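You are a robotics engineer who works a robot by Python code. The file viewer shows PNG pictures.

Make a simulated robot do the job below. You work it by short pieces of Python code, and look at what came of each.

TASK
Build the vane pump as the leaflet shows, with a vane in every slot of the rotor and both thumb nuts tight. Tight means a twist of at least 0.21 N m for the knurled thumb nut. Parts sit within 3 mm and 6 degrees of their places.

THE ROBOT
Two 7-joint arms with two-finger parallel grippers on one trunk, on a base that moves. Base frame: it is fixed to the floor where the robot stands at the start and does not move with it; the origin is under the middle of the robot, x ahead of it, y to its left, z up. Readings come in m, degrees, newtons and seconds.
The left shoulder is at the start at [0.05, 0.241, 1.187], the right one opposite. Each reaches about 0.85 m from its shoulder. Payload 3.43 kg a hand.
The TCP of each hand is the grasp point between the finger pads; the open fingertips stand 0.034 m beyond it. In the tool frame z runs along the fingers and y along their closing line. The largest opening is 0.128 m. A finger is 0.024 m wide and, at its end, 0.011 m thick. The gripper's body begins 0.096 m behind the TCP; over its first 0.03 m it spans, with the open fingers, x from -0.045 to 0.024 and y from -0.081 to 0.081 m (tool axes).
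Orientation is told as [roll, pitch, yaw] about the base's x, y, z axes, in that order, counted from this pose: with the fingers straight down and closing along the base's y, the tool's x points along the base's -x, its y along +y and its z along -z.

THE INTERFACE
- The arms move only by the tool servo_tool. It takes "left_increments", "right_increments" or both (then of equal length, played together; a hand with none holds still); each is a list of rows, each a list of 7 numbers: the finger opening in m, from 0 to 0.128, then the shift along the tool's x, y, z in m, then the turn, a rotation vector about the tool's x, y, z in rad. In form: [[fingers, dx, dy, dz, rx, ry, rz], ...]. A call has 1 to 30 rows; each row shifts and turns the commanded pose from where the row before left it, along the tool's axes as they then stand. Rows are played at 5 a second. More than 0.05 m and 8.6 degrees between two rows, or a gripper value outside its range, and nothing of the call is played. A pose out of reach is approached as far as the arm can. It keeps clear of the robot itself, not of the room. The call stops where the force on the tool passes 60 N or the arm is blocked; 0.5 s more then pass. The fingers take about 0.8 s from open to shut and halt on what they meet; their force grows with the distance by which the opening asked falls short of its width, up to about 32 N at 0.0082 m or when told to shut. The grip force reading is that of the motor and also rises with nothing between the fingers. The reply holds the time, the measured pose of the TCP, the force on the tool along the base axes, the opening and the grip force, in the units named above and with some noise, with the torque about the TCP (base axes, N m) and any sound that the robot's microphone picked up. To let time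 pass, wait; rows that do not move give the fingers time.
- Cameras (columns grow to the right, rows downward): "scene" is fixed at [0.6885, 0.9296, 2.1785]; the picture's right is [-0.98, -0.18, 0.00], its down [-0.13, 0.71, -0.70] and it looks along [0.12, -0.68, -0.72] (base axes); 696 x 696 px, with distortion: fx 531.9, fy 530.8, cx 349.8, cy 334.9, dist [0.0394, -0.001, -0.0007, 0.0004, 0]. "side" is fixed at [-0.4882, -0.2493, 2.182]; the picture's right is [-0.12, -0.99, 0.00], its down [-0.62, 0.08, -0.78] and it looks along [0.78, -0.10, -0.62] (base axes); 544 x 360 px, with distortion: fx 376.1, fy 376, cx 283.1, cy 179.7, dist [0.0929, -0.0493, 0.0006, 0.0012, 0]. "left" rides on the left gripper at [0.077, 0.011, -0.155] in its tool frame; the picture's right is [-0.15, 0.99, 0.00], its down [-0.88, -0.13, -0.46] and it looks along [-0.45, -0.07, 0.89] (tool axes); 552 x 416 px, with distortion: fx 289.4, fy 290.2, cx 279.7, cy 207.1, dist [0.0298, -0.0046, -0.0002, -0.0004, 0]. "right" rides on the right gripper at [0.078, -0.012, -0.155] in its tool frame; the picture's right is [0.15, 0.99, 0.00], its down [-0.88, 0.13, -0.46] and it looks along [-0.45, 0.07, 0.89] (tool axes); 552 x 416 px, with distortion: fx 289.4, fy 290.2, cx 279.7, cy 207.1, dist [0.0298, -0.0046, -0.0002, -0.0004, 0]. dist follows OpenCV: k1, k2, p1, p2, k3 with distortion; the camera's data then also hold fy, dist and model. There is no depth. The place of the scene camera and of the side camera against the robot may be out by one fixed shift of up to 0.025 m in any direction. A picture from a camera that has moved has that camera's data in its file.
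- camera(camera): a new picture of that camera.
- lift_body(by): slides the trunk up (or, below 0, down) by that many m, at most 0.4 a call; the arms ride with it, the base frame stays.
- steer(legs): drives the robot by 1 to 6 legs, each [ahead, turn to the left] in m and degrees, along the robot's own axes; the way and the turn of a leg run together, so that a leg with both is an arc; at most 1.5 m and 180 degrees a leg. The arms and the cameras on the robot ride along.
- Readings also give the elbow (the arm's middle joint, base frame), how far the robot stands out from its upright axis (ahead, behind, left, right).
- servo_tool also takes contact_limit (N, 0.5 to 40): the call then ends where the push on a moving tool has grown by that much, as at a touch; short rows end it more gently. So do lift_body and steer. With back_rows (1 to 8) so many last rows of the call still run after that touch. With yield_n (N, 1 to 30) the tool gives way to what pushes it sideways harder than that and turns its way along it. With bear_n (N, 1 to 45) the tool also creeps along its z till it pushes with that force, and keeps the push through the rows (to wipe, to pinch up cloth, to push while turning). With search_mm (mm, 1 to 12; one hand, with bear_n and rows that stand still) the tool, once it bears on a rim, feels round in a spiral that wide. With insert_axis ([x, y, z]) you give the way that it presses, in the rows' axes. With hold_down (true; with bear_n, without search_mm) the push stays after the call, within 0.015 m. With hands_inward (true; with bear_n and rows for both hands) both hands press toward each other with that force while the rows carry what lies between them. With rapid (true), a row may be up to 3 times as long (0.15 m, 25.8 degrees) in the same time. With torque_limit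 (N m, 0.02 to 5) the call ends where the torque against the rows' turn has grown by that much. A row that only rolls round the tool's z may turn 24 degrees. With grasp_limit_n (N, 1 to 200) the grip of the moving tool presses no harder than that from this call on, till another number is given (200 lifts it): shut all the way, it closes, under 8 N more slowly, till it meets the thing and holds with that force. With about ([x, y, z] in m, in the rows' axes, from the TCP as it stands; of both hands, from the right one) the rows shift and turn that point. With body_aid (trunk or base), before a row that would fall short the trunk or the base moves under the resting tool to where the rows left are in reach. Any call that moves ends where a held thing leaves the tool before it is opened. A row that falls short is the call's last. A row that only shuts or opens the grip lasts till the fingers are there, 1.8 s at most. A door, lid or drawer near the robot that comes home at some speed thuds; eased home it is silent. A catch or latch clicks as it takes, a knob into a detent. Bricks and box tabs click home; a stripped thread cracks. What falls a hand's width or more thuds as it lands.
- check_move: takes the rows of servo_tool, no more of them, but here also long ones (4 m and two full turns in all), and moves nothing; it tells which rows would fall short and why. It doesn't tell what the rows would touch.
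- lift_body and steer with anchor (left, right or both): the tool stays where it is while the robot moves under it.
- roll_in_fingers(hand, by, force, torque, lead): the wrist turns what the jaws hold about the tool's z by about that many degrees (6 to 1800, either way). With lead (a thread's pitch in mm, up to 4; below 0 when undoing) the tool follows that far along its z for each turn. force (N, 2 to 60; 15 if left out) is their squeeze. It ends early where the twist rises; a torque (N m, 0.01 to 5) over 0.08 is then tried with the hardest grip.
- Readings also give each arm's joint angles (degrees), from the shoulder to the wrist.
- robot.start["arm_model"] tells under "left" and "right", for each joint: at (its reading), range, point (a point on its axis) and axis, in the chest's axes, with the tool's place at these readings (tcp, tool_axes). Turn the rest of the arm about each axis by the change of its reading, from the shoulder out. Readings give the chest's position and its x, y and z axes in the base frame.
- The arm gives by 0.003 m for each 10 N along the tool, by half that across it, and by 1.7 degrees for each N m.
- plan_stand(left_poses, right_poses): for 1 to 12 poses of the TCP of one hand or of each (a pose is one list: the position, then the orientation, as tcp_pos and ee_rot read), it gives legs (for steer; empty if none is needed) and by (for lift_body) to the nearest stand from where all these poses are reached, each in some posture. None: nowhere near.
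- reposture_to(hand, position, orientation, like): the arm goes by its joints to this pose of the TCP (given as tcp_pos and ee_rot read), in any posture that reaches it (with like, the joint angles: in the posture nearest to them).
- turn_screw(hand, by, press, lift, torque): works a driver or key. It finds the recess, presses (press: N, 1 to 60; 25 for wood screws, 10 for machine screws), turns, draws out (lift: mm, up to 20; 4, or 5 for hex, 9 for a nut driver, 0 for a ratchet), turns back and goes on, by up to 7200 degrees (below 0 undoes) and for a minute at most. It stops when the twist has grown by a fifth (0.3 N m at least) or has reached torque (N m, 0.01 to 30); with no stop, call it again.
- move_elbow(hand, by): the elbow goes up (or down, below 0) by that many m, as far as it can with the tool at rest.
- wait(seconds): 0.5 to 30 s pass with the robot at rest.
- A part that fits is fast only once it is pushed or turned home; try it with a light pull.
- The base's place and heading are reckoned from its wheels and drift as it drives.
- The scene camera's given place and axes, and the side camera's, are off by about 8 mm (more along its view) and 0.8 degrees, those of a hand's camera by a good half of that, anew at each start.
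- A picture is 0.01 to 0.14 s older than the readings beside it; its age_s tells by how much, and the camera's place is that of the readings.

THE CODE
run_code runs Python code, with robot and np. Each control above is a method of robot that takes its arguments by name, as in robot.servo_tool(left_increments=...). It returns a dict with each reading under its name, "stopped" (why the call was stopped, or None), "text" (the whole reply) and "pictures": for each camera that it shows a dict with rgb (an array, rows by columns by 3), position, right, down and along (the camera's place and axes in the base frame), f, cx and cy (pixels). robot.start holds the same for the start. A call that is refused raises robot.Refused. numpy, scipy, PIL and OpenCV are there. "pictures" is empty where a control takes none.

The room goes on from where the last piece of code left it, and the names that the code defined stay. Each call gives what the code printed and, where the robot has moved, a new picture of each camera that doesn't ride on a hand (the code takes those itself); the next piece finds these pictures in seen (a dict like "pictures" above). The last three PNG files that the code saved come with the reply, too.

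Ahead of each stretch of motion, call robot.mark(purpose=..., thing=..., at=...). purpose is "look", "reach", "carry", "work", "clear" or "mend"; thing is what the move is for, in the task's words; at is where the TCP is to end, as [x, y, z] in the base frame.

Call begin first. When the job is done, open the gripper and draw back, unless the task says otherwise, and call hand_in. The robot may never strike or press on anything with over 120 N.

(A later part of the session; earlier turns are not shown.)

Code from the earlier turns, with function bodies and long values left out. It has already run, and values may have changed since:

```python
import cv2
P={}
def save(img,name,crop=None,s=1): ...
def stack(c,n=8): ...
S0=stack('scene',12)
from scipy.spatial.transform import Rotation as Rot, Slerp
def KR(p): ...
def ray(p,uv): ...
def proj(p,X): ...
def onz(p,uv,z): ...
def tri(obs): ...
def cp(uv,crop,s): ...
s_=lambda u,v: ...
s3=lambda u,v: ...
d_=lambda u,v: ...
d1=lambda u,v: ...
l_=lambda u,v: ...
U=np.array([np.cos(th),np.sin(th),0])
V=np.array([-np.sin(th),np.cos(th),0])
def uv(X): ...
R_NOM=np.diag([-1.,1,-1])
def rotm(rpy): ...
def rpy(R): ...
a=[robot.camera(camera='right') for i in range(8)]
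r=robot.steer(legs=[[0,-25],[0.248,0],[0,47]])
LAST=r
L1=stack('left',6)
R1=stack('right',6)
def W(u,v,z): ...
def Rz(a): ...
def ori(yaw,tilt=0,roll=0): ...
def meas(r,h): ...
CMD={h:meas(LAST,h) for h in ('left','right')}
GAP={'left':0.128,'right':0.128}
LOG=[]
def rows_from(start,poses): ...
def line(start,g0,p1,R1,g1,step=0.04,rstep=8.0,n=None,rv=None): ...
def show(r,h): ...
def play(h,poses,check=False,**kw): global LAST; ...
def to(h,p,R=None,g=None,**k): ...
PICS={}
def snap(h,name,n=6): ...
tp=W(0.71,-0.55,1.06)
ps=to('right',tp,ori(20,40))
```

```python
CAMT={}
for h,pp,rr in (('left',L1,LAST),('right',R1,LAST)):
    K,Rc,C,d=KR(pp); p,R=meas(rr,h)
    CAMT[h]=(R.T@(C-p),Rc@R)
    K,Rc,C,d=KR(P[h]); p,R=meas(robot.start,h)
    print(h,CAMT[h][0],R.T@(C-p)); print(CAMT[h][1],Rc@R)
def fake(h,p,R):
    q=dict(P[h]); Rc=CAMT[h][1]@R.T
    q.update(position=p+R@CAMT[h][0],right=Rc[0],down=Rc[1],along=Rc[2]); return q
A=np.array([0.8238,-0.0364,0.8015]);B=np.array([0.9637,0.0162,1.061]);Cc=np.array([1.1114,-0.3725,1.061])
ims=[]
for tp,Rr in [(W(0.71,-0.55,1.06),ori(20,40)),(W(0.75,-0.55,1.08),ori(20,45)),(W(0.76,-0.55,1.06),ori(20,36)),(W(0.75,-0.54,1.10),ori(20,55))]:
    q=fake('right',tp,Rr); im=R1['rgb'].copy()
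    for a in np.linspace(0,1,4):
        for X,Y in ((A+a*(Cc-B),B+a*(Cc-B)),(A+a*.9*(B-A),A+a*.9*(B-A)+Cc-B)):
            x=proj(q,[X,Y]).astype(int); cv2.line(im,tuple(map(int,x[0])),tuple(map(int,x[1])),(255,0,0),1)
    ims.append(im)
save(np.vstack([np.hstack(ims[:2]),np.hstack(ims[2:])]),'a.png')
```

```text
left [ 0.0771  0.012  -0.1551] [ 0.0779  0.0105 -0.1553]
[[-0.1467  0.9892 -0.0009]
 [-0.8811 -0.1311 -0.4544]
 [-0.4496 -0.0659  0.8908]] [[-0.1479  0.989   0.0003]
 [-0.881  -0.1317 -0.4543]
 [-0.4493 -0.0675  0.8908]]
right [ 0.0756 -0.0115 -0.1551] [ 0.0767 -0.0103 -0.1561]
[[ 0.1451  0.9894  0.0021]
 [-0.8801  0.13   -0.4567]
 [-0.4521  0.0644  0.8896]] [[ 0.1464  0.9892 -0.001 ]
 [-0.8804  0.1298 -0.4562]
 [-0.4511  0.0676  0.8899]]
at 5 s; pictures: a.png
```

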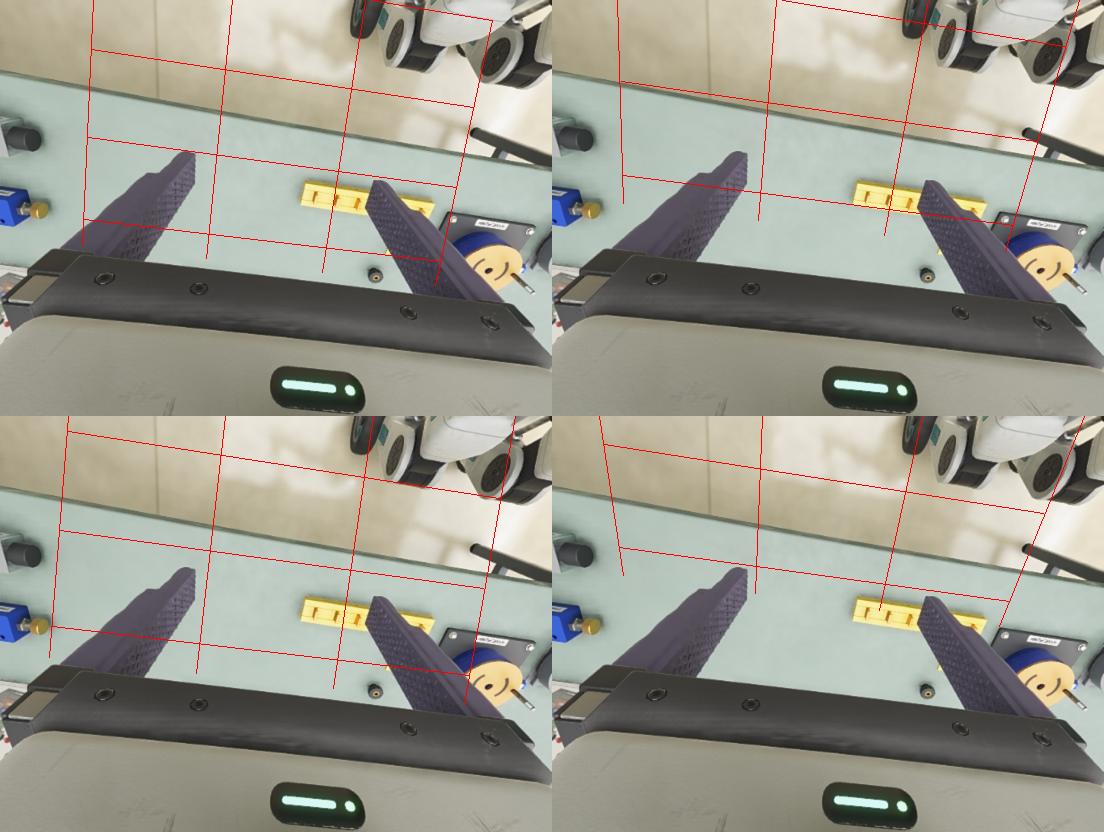

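```python
tp=W(0.765,-0.55,1.06)
robot.mark(purpose='look',thing='leaflet',at=list(tp))
r=play('right',to('right',tp,ori(20,43)))
p=snap('right','Rleaf',12)
print(p['position'],fake('right',*CMD['right'])['position'])
save(p['rgb'][:290][::-1,::-1],'a.png',s=2.8)
```

```text
t 7.9 stop: None | pos [ 0.915  -0.2211  1.0611] rot [-0.1, -42.9, 20.1] F [-0.3, 0.0, 0.9] T [0.0, 0.0, 0.0] gap 0.1282 grip 0.0
   meas-cmd mm [-0.3  2.3  1.1] deg [-0.1   0.07  0.03] q [48.5, 55.7, -25.1, 105.1, 49.9, -85.1, 29.5] chest [0.2237, -0.1061, 1.1875]
   >> right joints allow a turn about the tool's z of: [210.0, -210.0]
[ 0.7666 -0.2884  1.1216] [ 0.7679 -0.2893  1.1219]
at 8 s; pictures: scene, side, a.png
```

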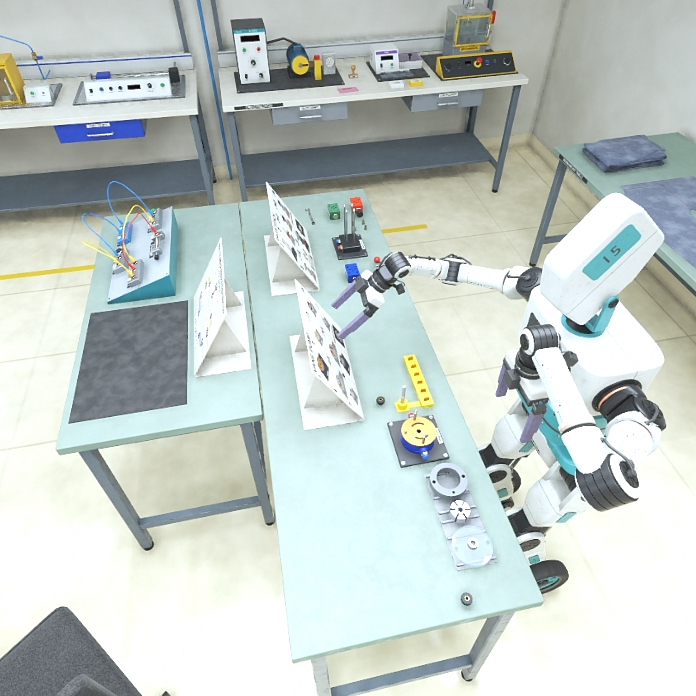

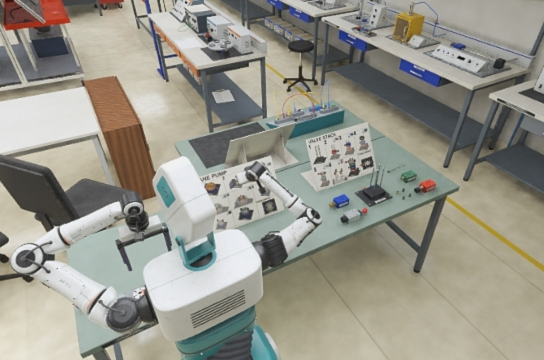

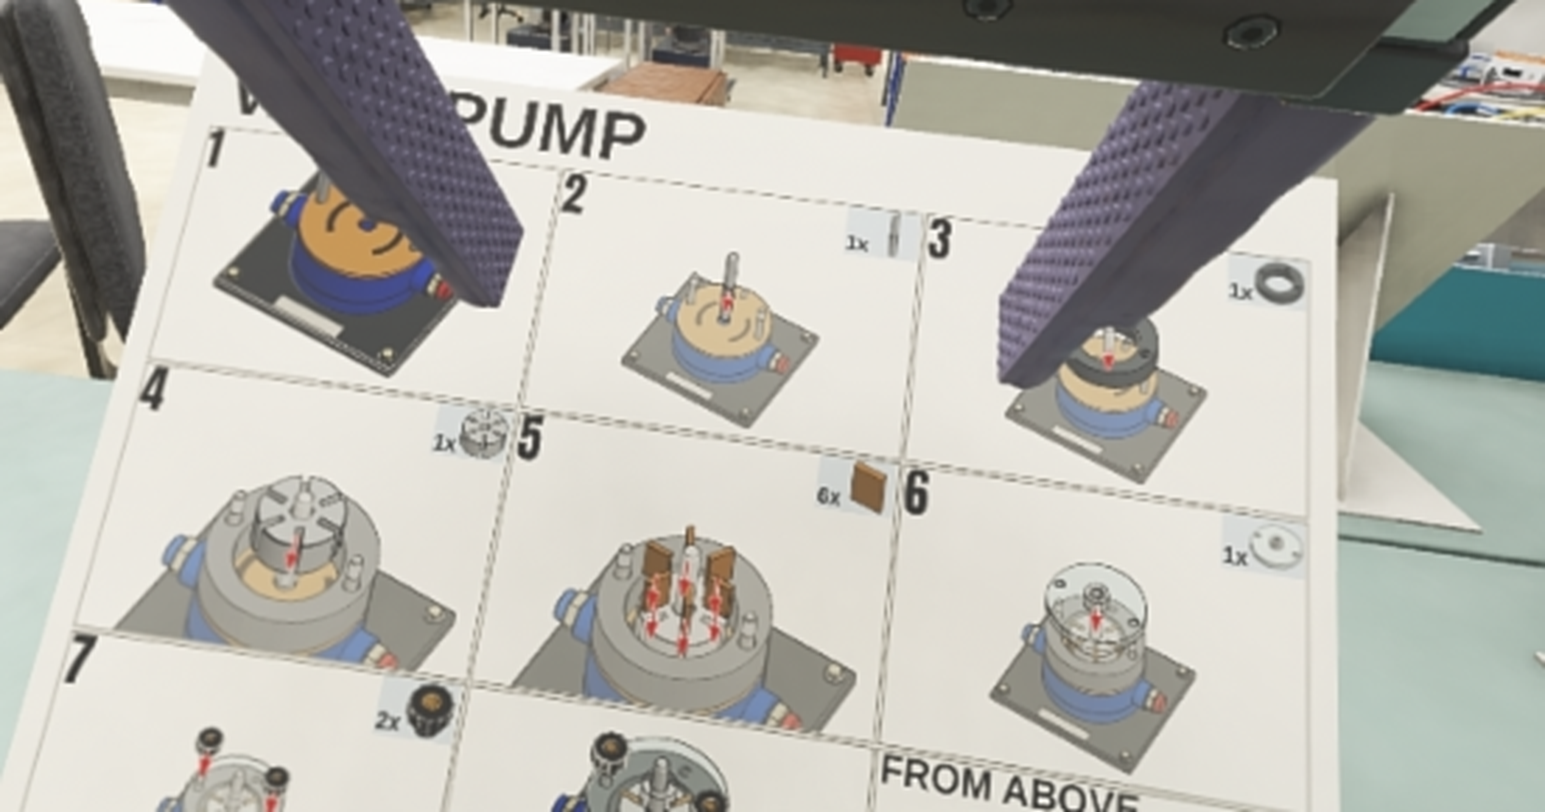

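```python
im=PICS['Rleaf']['rgb'][:290][::-1,::-1]
save(im,'a.png',crop=(200,65,480,180),s=5.5)
save(im,'b.png',crop=(35,135,200,245),s=8)
save(im,'c.png',crop=(180,155,480,285),s=5.2)
```

```text
at 8 s; pictures: a.png, b.png, c.png
```

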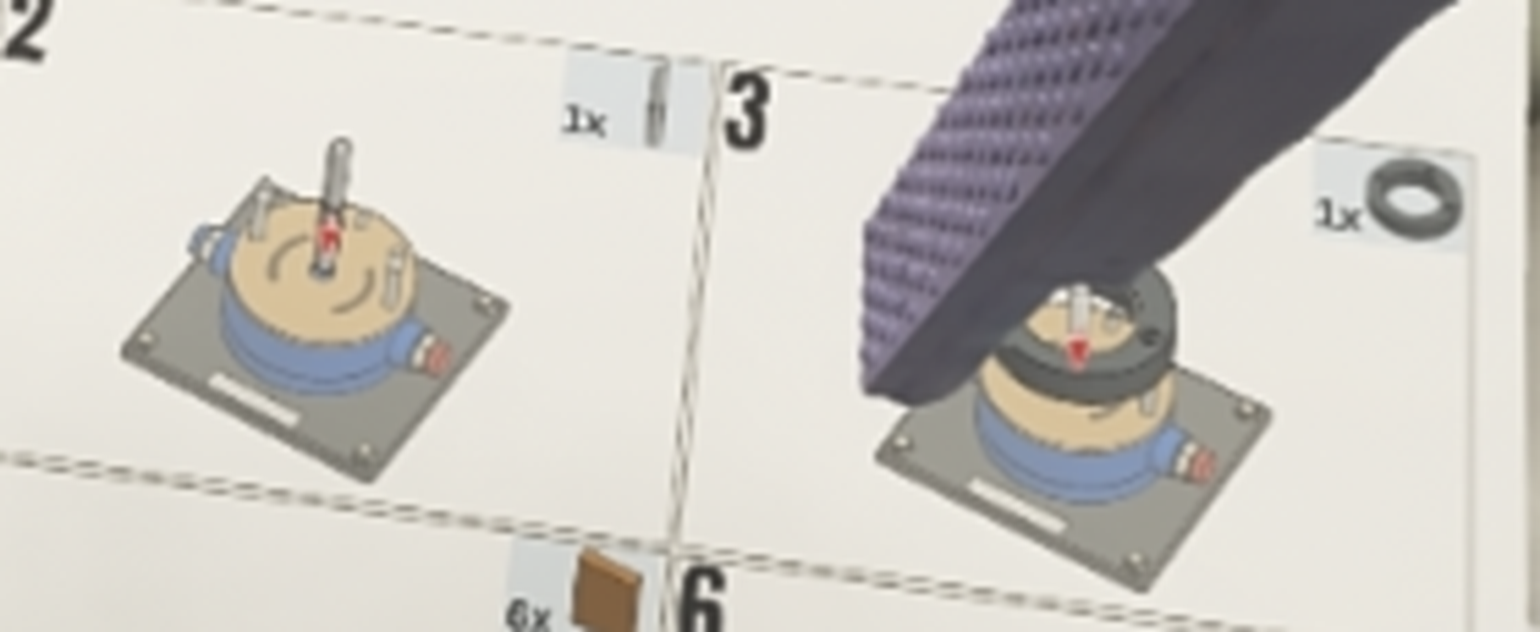

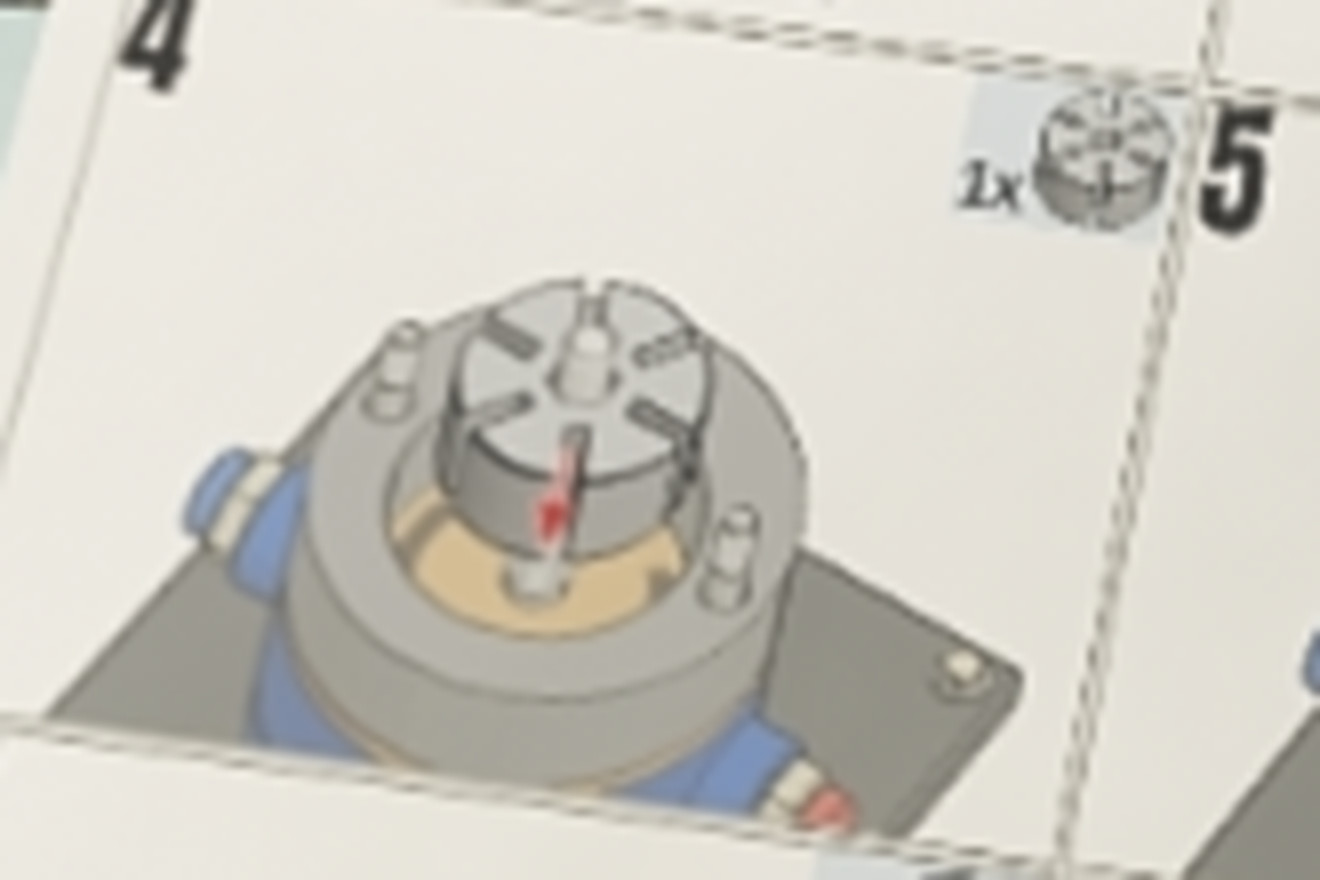

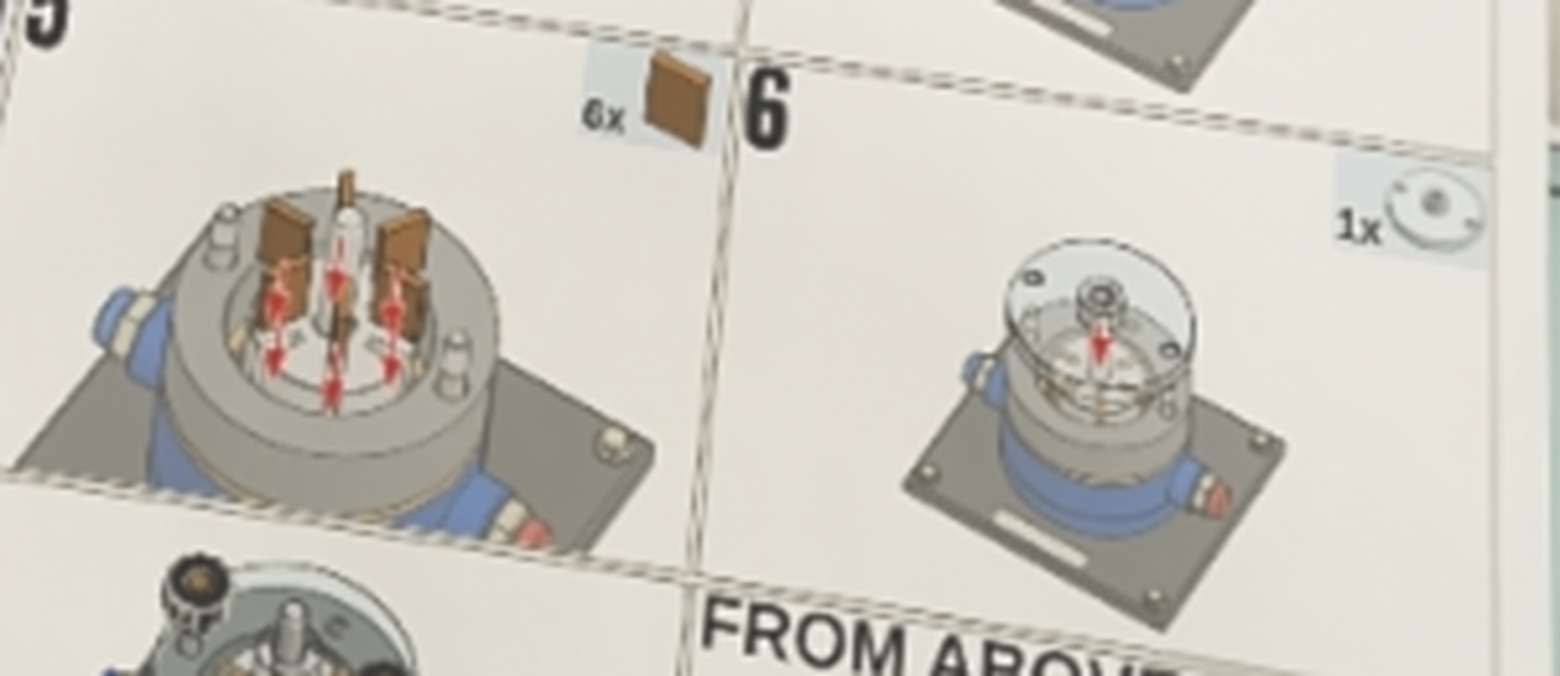

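```python
tp=W(0.70,-0.48,1.02)
robot.mark(purpose='reach',thing='shaft',at=[0.712,-0.112,0.91])
r=play('right',to('right',tp,ori(21,22),0.10))
p=snap('right','Rleaf2',12)
print(p['position'],fake('right',*CMD['right'])['position'])
save(p['rgb'][:300][::-1,::-1],'a.png',s=2.8)
```

```text
t 9.0 stop: None | pos [ 0.8286 -0.1803  1.0202] rot [-0.4, -22.1, 21.0] F [1.1, -0.1, 0.1] T [0.03, 0.04, -0.01] gap 0.1001 grip 0.0
   meas-cmd mm [-0.2  2.5  0.2] deg [-0.31 -0.23 -0.15] q [57.1, 49.4, -35.8, 106.9, 59.1, -105.5, 39.3] chest [0.2232, -0.1067, 1.188]
   >> right joints allow a turn about the tool's z of: [140.0, -220.0]
[ 0.7125 -0.2368  1.1368] [ 0.7133 -0.2395  1.1355]
at 9 s; pictures: scene, side, a.png
```

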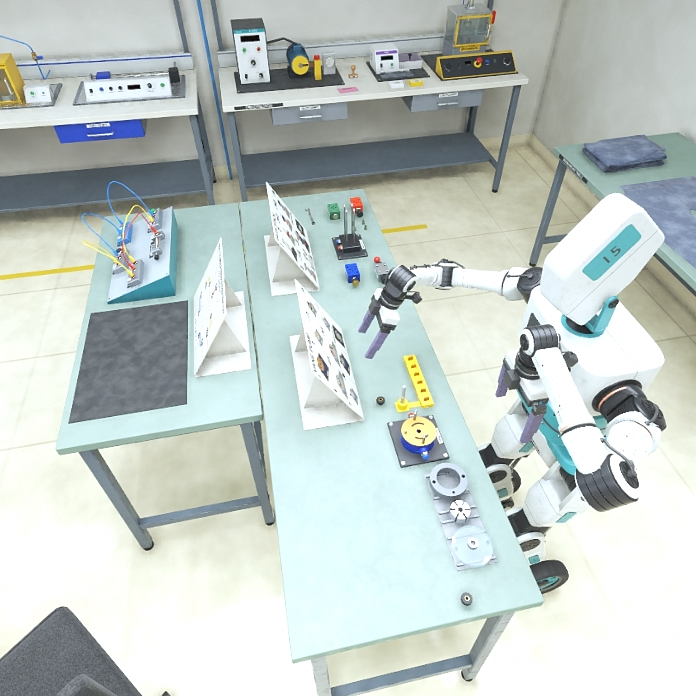

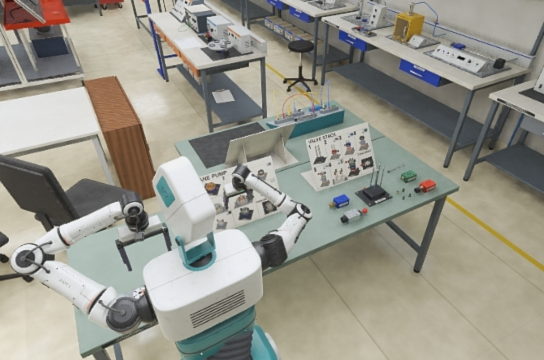

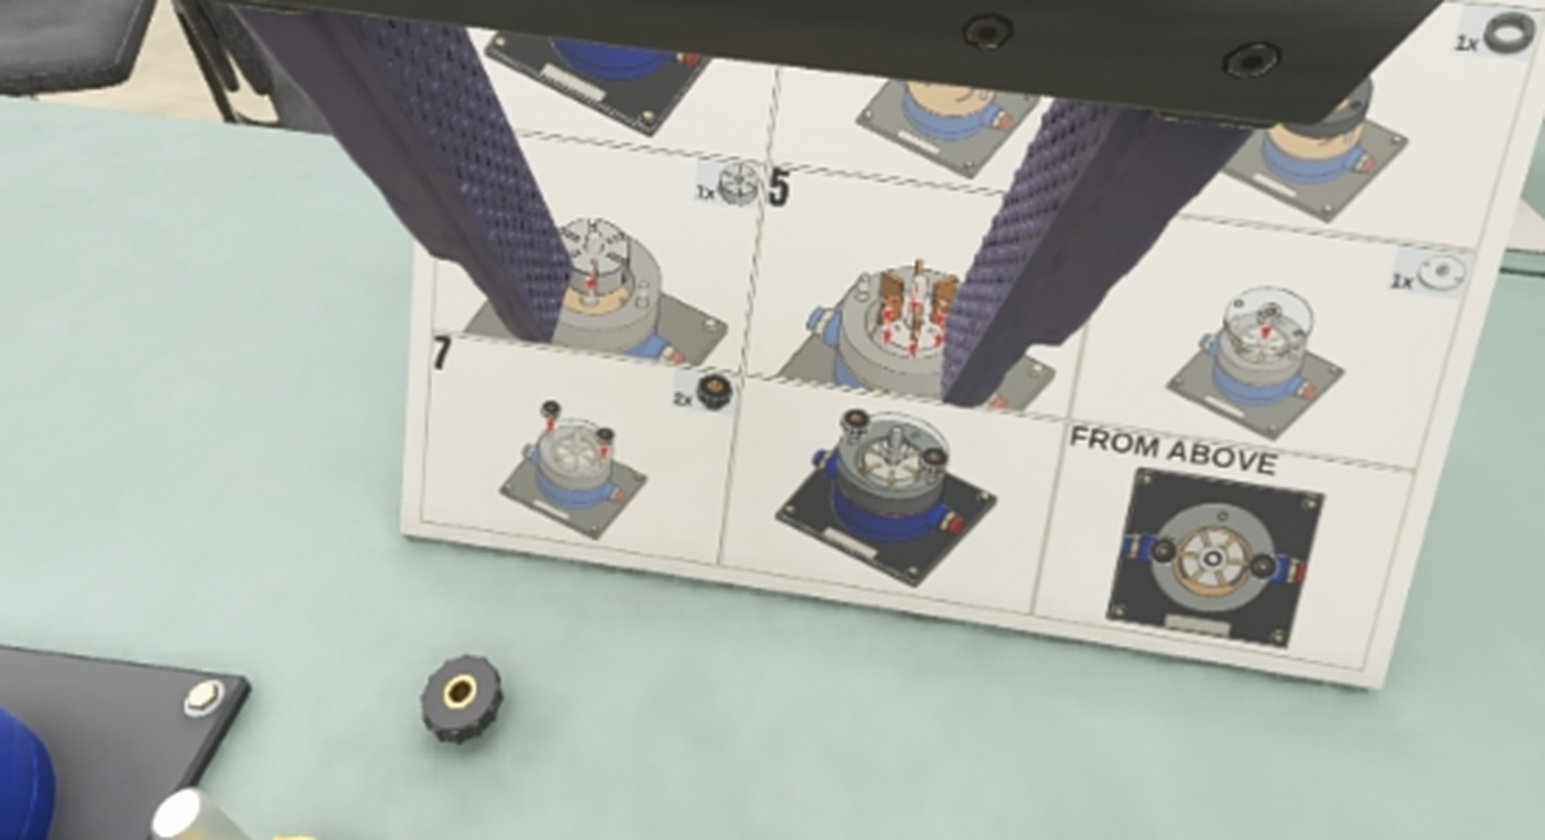

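```python
im=PICS['Rleaf2']['rgb'][:300][::-1,::-1]
save(im,'a.png',crop=(265,135,490,240),s=7)
l1=lambda u,v:(L1,cp((u,v),(0,0),2)); r1=lambda u,v:(R1,cp((u,v),(0,0),2))
def r2(u,v):
    a=cp((u,v),(0,0),2.8); return (PICS['Rleaf2'],(551-a[0],299-a[1]))
print('hole',tri([l1(390,439),r1(977,541)]))
print('scr NL',tri([l1(459,345),r1(1061,463)]))
print('scr NR',tri([l1(308,366),r1(906,439)]))
print('stud L top',tri([l1(428,459),r1(1066,585)]))
print('nut1',tri([r1(752,555),r2(460,691)]))
print('shaft top',onz(*r2(178,812),0.895))
print('ring holes',onz(*l1(552,321),0.829),onz(*l1(605,362),0.829),onz(*l1(566,411),0.829),'rotor',onz(*l1(664,354),0.829))
save(L1['rgb'],'b.png',crop=(0,150,260,260),s=6)
save(L1['rgb'],'c.png',crop=(240,120,420,220),s=8)
```

```text
hole (array([0.6459, 0.018 , 0.8409]), [0.0003, 0.0003])
scr NL (array([0.5576, 0.0593, 0.7983]), [0.0018, 0.0018])
scr NR (array([ 0.6121, -0.073 ,  0.8019]), [0.0002, 0.0002])
stud L top (array([0.6296, 0.0594, 0.8837]), [0.0001, 0.0001])
nut1 (array([ 0.7819, -0.0913,  0.7936]), [0.0022, 0.0022])
shaft top [ 0.7072 -0.0947  0.895 ]
ring holes [0.5009 0.1343 0.829 ] [0.525  0.1893 0.829 ] [0.5808 0.1688 0.829 ] rotor [0.5042 0.2373 0.829 ]
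at 9 s; pictures: a.png, b.png, c.png
```

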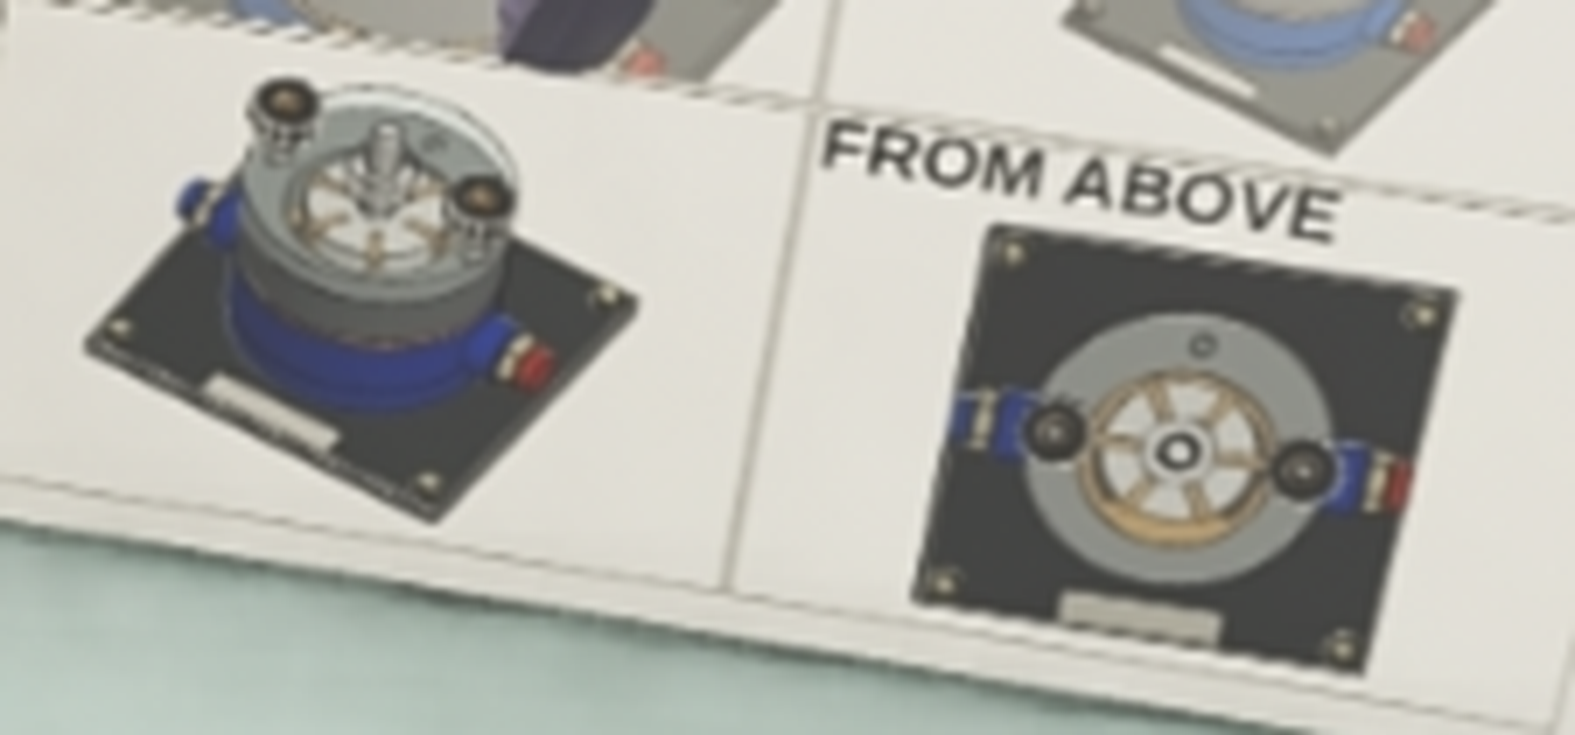

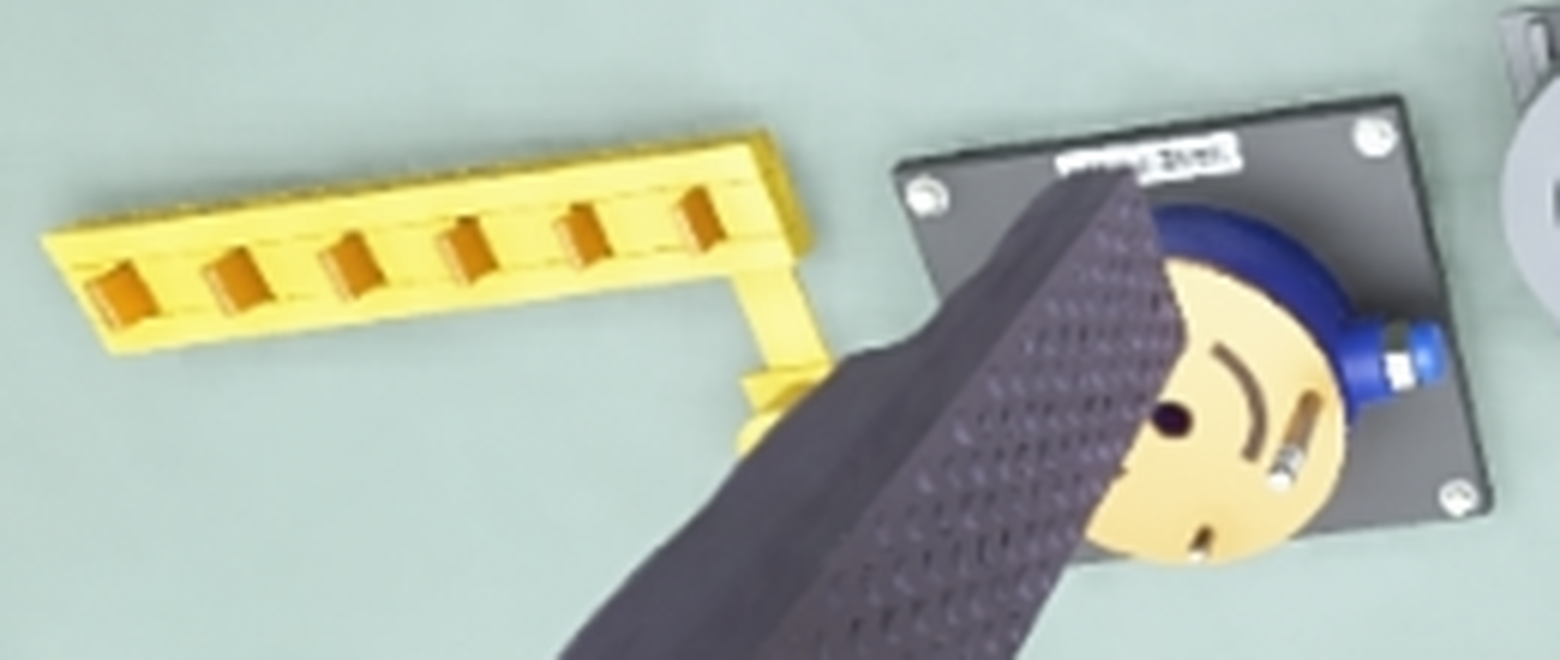

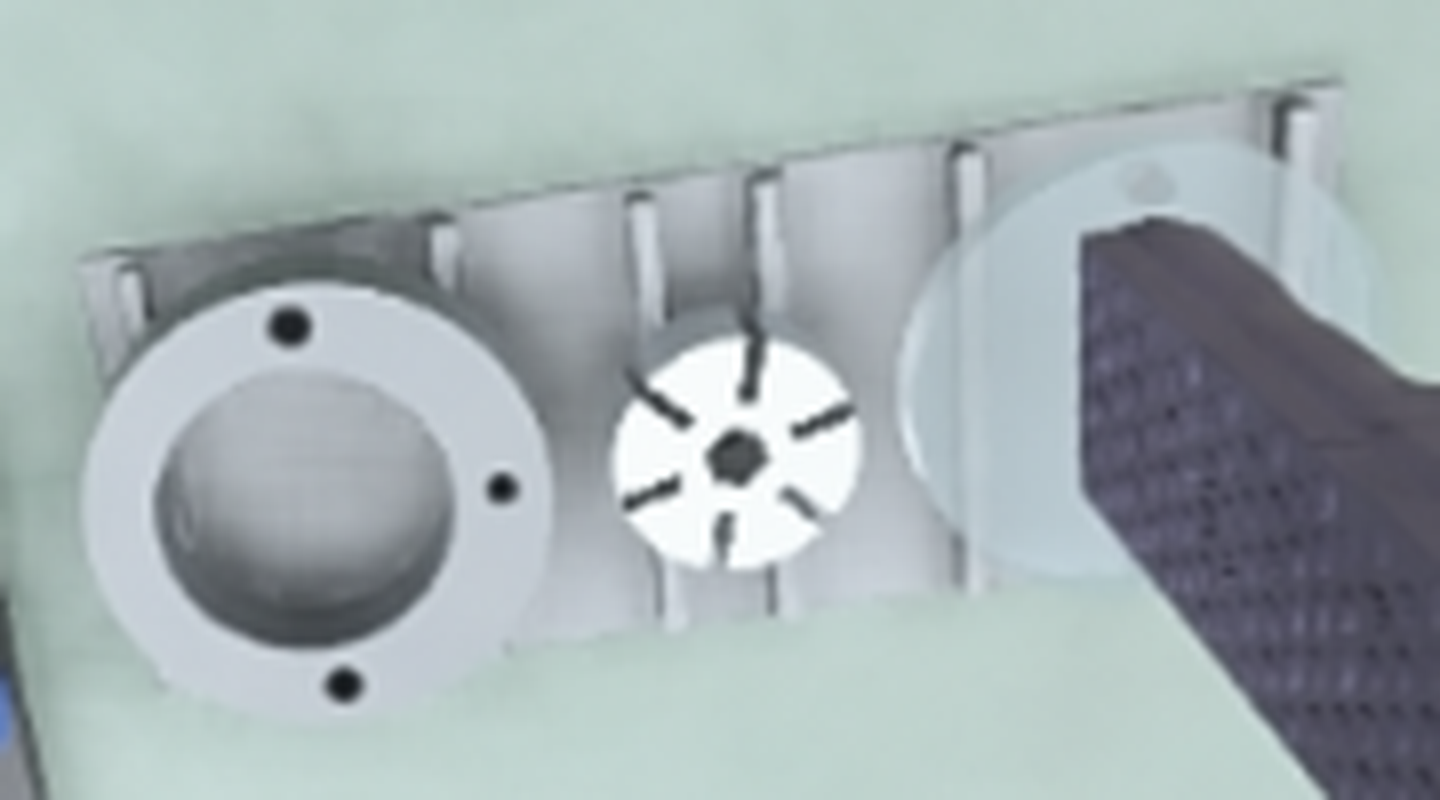

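```python
CMD['right']=(CMD['right'][0]+np.array([-0.0004,0.002,0.0006]),CMD['right'][1])
tp=np.array([0.704,-0.099,0.985])
ps=to('right',tp,ori(22),0.04)
c=robot.check_move(right_increments=rows_from(CMD['right'],ps))['text']; print(c)
if 'every row' in c:
    r=play('right',ps)
    p=snap('right','Rs1',10)
    print(p['position'],fake('right',*CMD['right'])['position'])
    save(p['rgb'][:300],'a.png',s=2.8)
```

```text
every row is in reach
t 10.3 stop: None | pos [ 0.7051 -0.1009  0.9864] rot [-0.4, -0.1, 21.9] F [-0.1, 0.5, -0.3] T [-0.02, 0.03, 0.01] gap 0.0397 grip 0.0
   meas-cmd mm [ 1.1 -1.9  1.4] deg [-0.33 -0.24 -0.1 ] q [80.3, 42.3, -71.4, 106.1, 85.9, -103.8, 63.7] chest [0.2232, -0.1067, 1.1883]
   >> right joints allow a turn about the tool's z of: [110.0, -230.0]
[ 0.6384 -0.1403  1.1421] [ 0.6382 -0.138   1.1401]
at 10 s; pictures: scene, side, a.png
```

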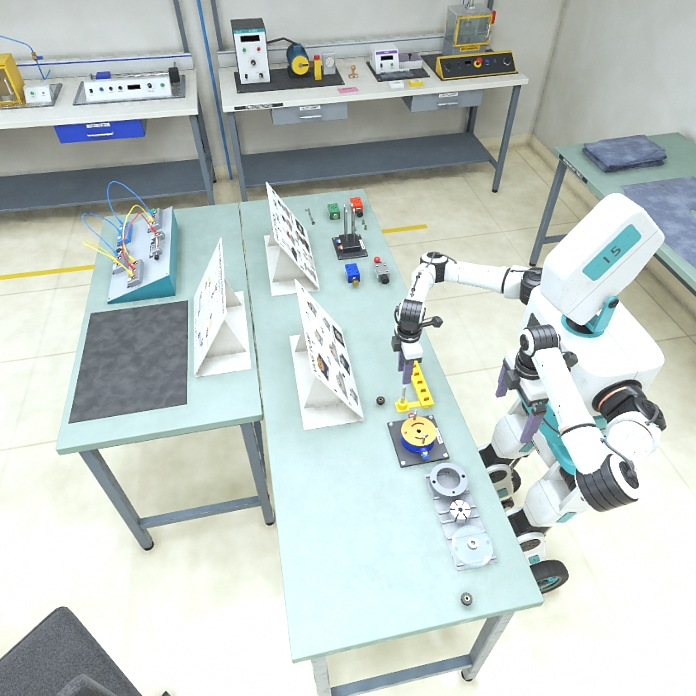

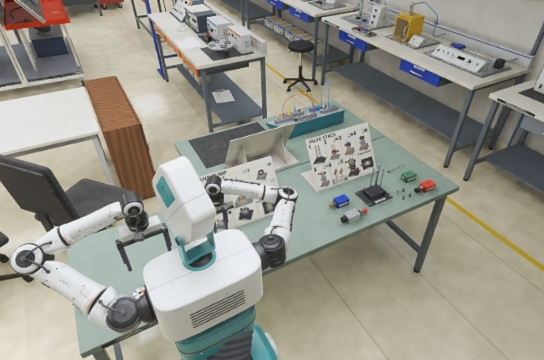

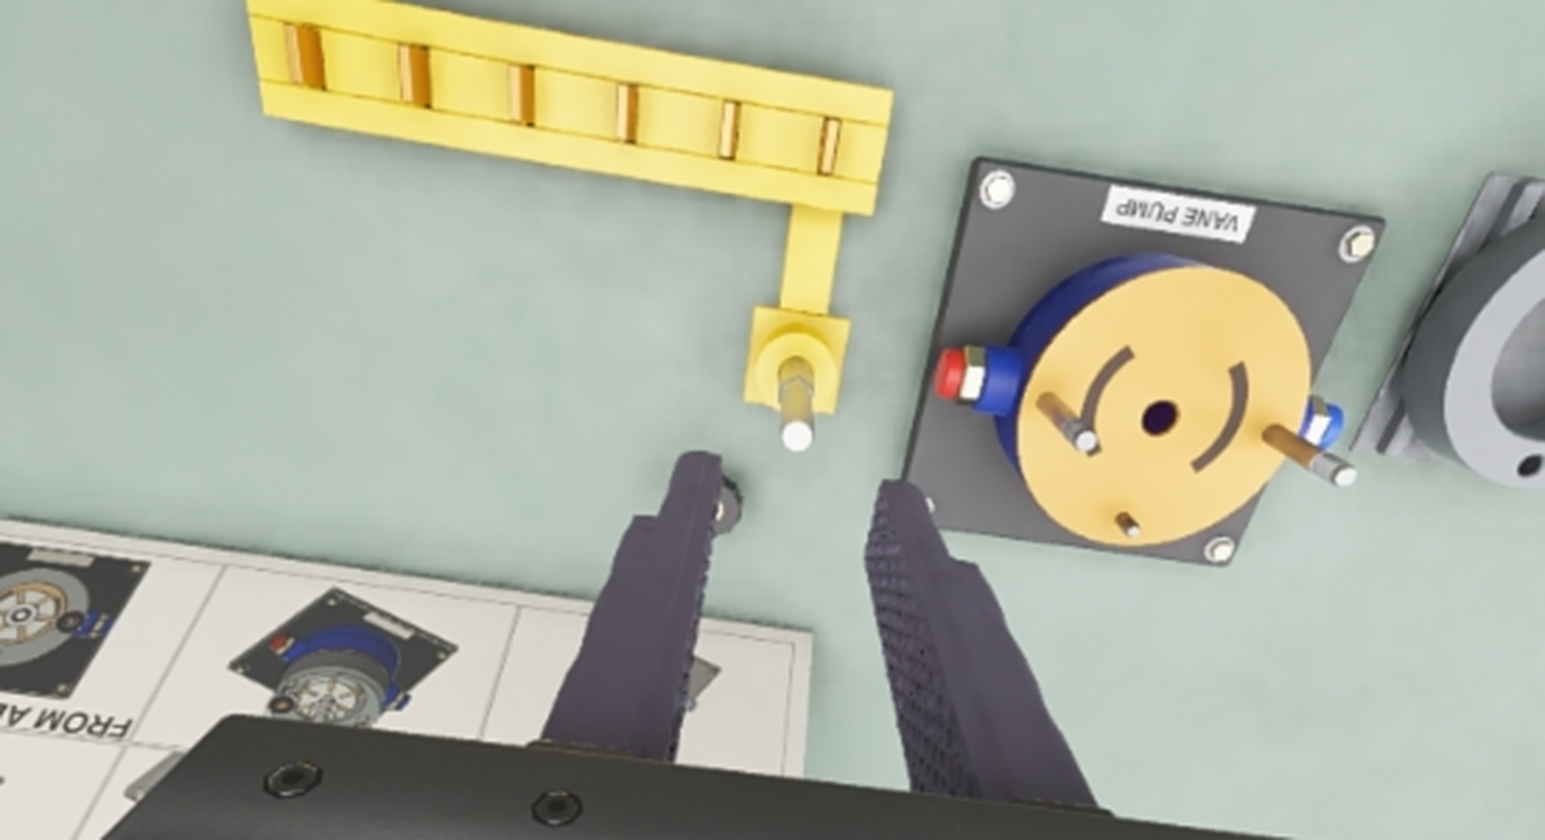

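```python
AM=robot.start['arm_model']
def fk(h,q):
    m=AM[h]; T=np.eye(4)
    for i in range(7):
        a=np.array(m['axis'][i]);a/=np.linalg.norm(a); pt=np.array(m['point'][i])
        R=Rot.from_rotvec(a*np.radians(q[i]-m['at'][i])).as_matrix()
        M=np.eye(4);M[:3,:3]=R;M[:3,3]=pt-R@pt; T=T@M
    return T[:3,:3]@np.array(m['tcp'])+T[:3,3], T[:3,:3]@np.array(m['tool_axes']).T
for (h,c,r),n in zip(LOG,['Rleaf','Rleaf2','Rs1']):
    K,Rc,C,d=KR(PICS[n]); p,R=meas(r,h)
    Ch=np.array(r['chest axes']).T; pf,Rf=fk(h,r[h+'_joint angles']); pf=Ch@pf+r['chest position']; Rf=Ch@Rf
    rv=lambda R_:np.degrees(Rot.from_matrix(CAMT[h][1].T@Rc@R_).as_rotvec())
    print(n,'vs meas',R.T@(C-p),rv(R),'vs fk',Rf.T@(C-pf),rv(Rf),r['chest axes'],r['robot x, y, heading'])
def zoom(p,c,half=20,s=12,pts=None,lines=None,gain=None):
    img=p['rgb'] if isinstance(p,dict) else p
    if np.isscalar(half): half=(half,half)
    x0,y0=int(round(c[0]))-half[0],int(round(c[1]))-half[1]
    M=np.array([[s,0,-x0*s],[0,s,-y0*s]],float)
    im=cv2.warpAffine(img,M,(2*half[0]*s,2*half[1]*s),flags=cv2.INTER_CUBIC)
    if gain is not None: im=np.clip((im.astype(float)-gain[0])*255/(gain[1]-gain[0]),0,255).astype(np.uint8)
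    st=5 if s>=9 else 10 if s>=4 else 20
    for x in range(x0+(-x0)%st,x0+2*half[0],st):
        cv2.line(im,((x-x0)*s,0),((x-x0)*s,6),(255,0,0),1); cv2.putText(im,str(x),((x-x0)*s-12,18),0,0.38,(255,0,0),1)
    for y in range(y0+(-y0)%st,y0+2*half[1],st):
        cv2.line(im,(0,(y-y0)*s),(6,(y-y0)*s),(255,0,0),1); cv2.putText(im,str(y),(8,(y-y0)*s+4),0,0.38,(255,0,0),1)
    cols=[(255,0,0),(0,200,0),(0,120,255),(255,0,255),(0,220,220),(255,128,0)]
    if pts is not None:
        for q in np.atleast_2d(pts):
            cv2.circle(im,(int(round((q[0]-x0)*s)),int(round((q[1]-y0)*s))),2,(255,0,255),-1)
    for i,L in enumerate(lines or []):
        cv2.polylines(im,[np.round((np.array(L)-[x0,y0])*s).astype(np.int32)],False,cols[i%6],1,cv2.LINE_AA)
    return im
def grid(ims,nc):
    h=max(i.shape[0] for i in ims);w=max(i.shape[1] for i in ims)
    ims=[np.pad(i,((0,h-i.shape[0]),(0,w-i.shape[1]),(0,0))) for i in ims]
    while len(ims)%nc: ims.append(np.zeros_like(ims[0]))
    return np.vstack([np.hstack(ims[i:i+nc]) for i in range(0,len(ims),nc)])
def toolcam(h): return fake(h,np.zeros(3),np.eye(3))
ims=[]
for n in ['R1','Rleaf2','Rs1']:
    p=PICS[n]; g=p['gap']
    for sg in (-1,1):
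        L=proj(toolcam('right'),[[0.012,sg*g/2,0],[0.012,sg*g/2,0.034],[-0.012,sg*g/2,0.034],[-0.012,sg*g/2,0]])
        ims.append(zoom(p,L[1:3].mean(0),22,11,lines=[L]))
save(grid(ims[0::2]+ims[1::2],3),'a.png')
save(zoom(PICS['Rs1'],(285,140),30,16),'b.png')
```

```text
Rleaf vs meas [ 0.0778 -0.0125 -0.1549] [ 0.1421 -0.0106  0.045 ] vs fk [ 0.0785 -0.0112 -0.1553] [ 0.2173 -0.0967  0.1245] [[0.9163, 0.4004, 0.0002], [-0.4004, 0.9163, 0.0001], [-0.0001, -0.0002, 1.0]] [0.2228, -0.1057, 23.4]
Rleaf2 vs meas [ 0.0753 -0.0122 -0.1563] [ 0.1434 -0.1522  0.0938] vs fk [ 0.0759 -0.0108 -0.1553] [ 0.1715 -0.1207  0.0826] [[0.9163, 0.4005, 0.0], [-0.4005, 0.9163, 0.0], [0.0, 0.0, 1.0]] [0.2228, -0.1057, 23.4]
Rs1 vs meas [ 0.0763 -0.0128 -0.1557] [0.0703 0.0323 0.1159] vs fk [ 0.0765 -0.0119 -0.1558] [ 0.1177 -0.1035  0.0168] [[0.9163, 0.4004, 0.0], [-0.4004, 0.9163, 0.0001], [0.0, -0.0001, 1.0]] [0.2228, -0.1057, 23.4]
at 10 s; pictures: a.png, b.png
```

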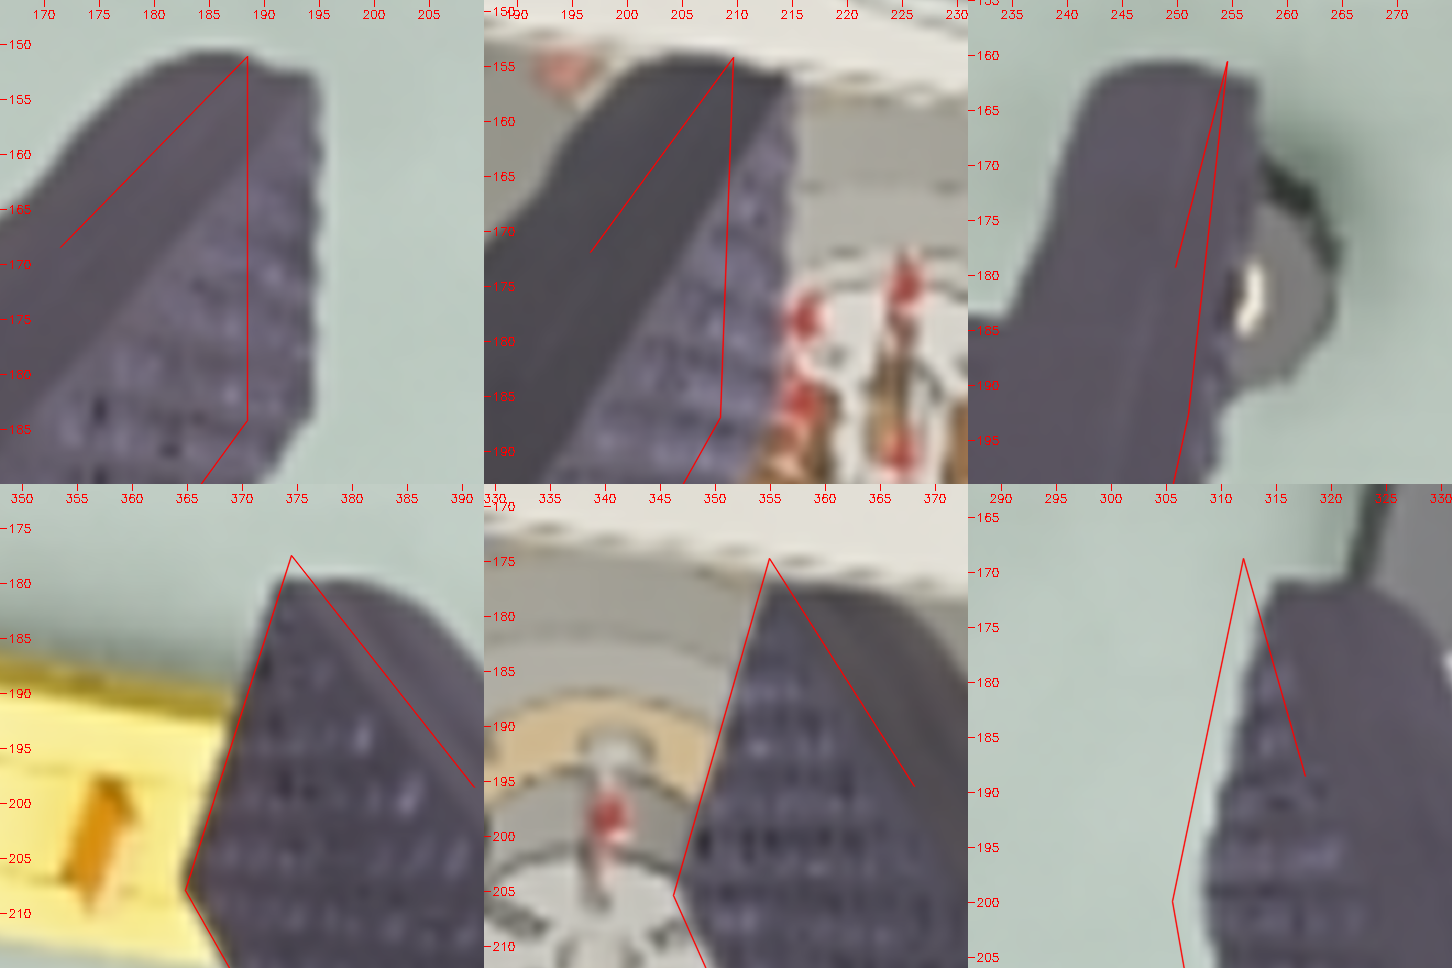

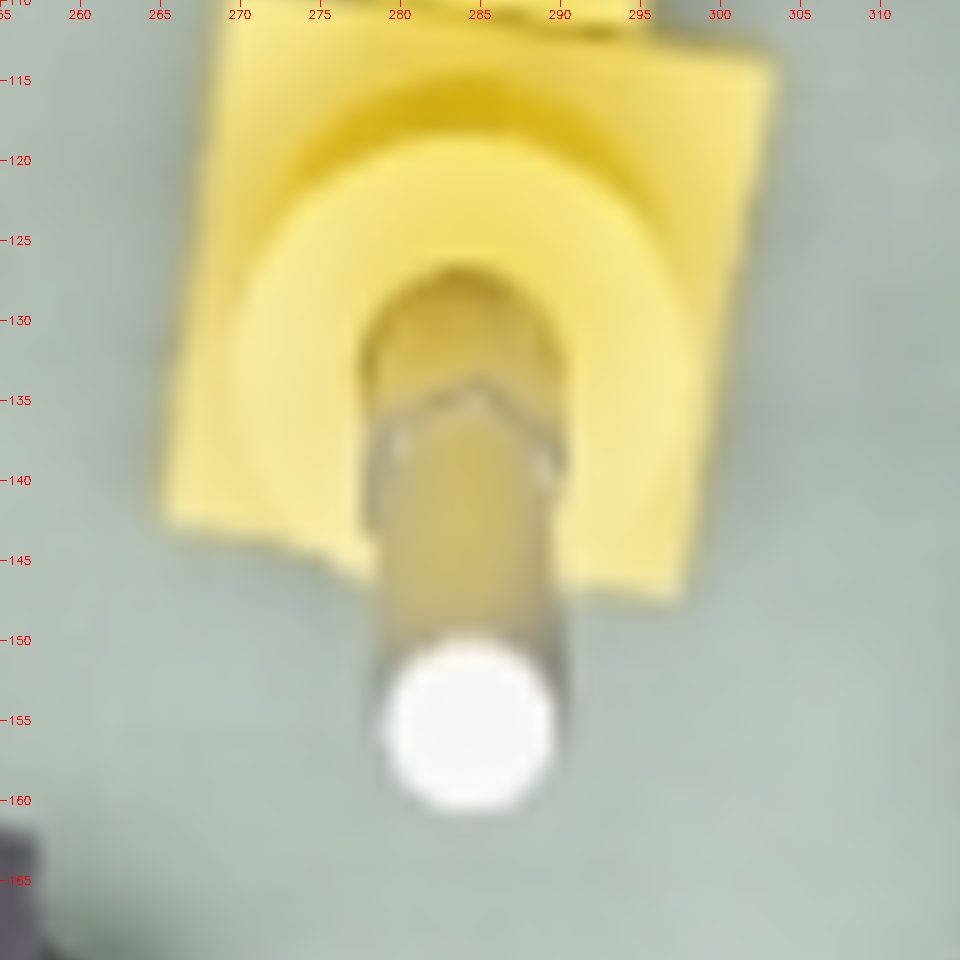

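```python
save(zoom(PICS['Rs1'],(410,130),(95,80),8),'a.png')
save(zoom(PICS['Rs1'],(205,42),(125,42),6),'b.png')
save(zoom(PICS['R1'],(420,238),(125,62),6),'c.png')
```

```text
at 10 s; pictures: a.png, b.png, c.png
```

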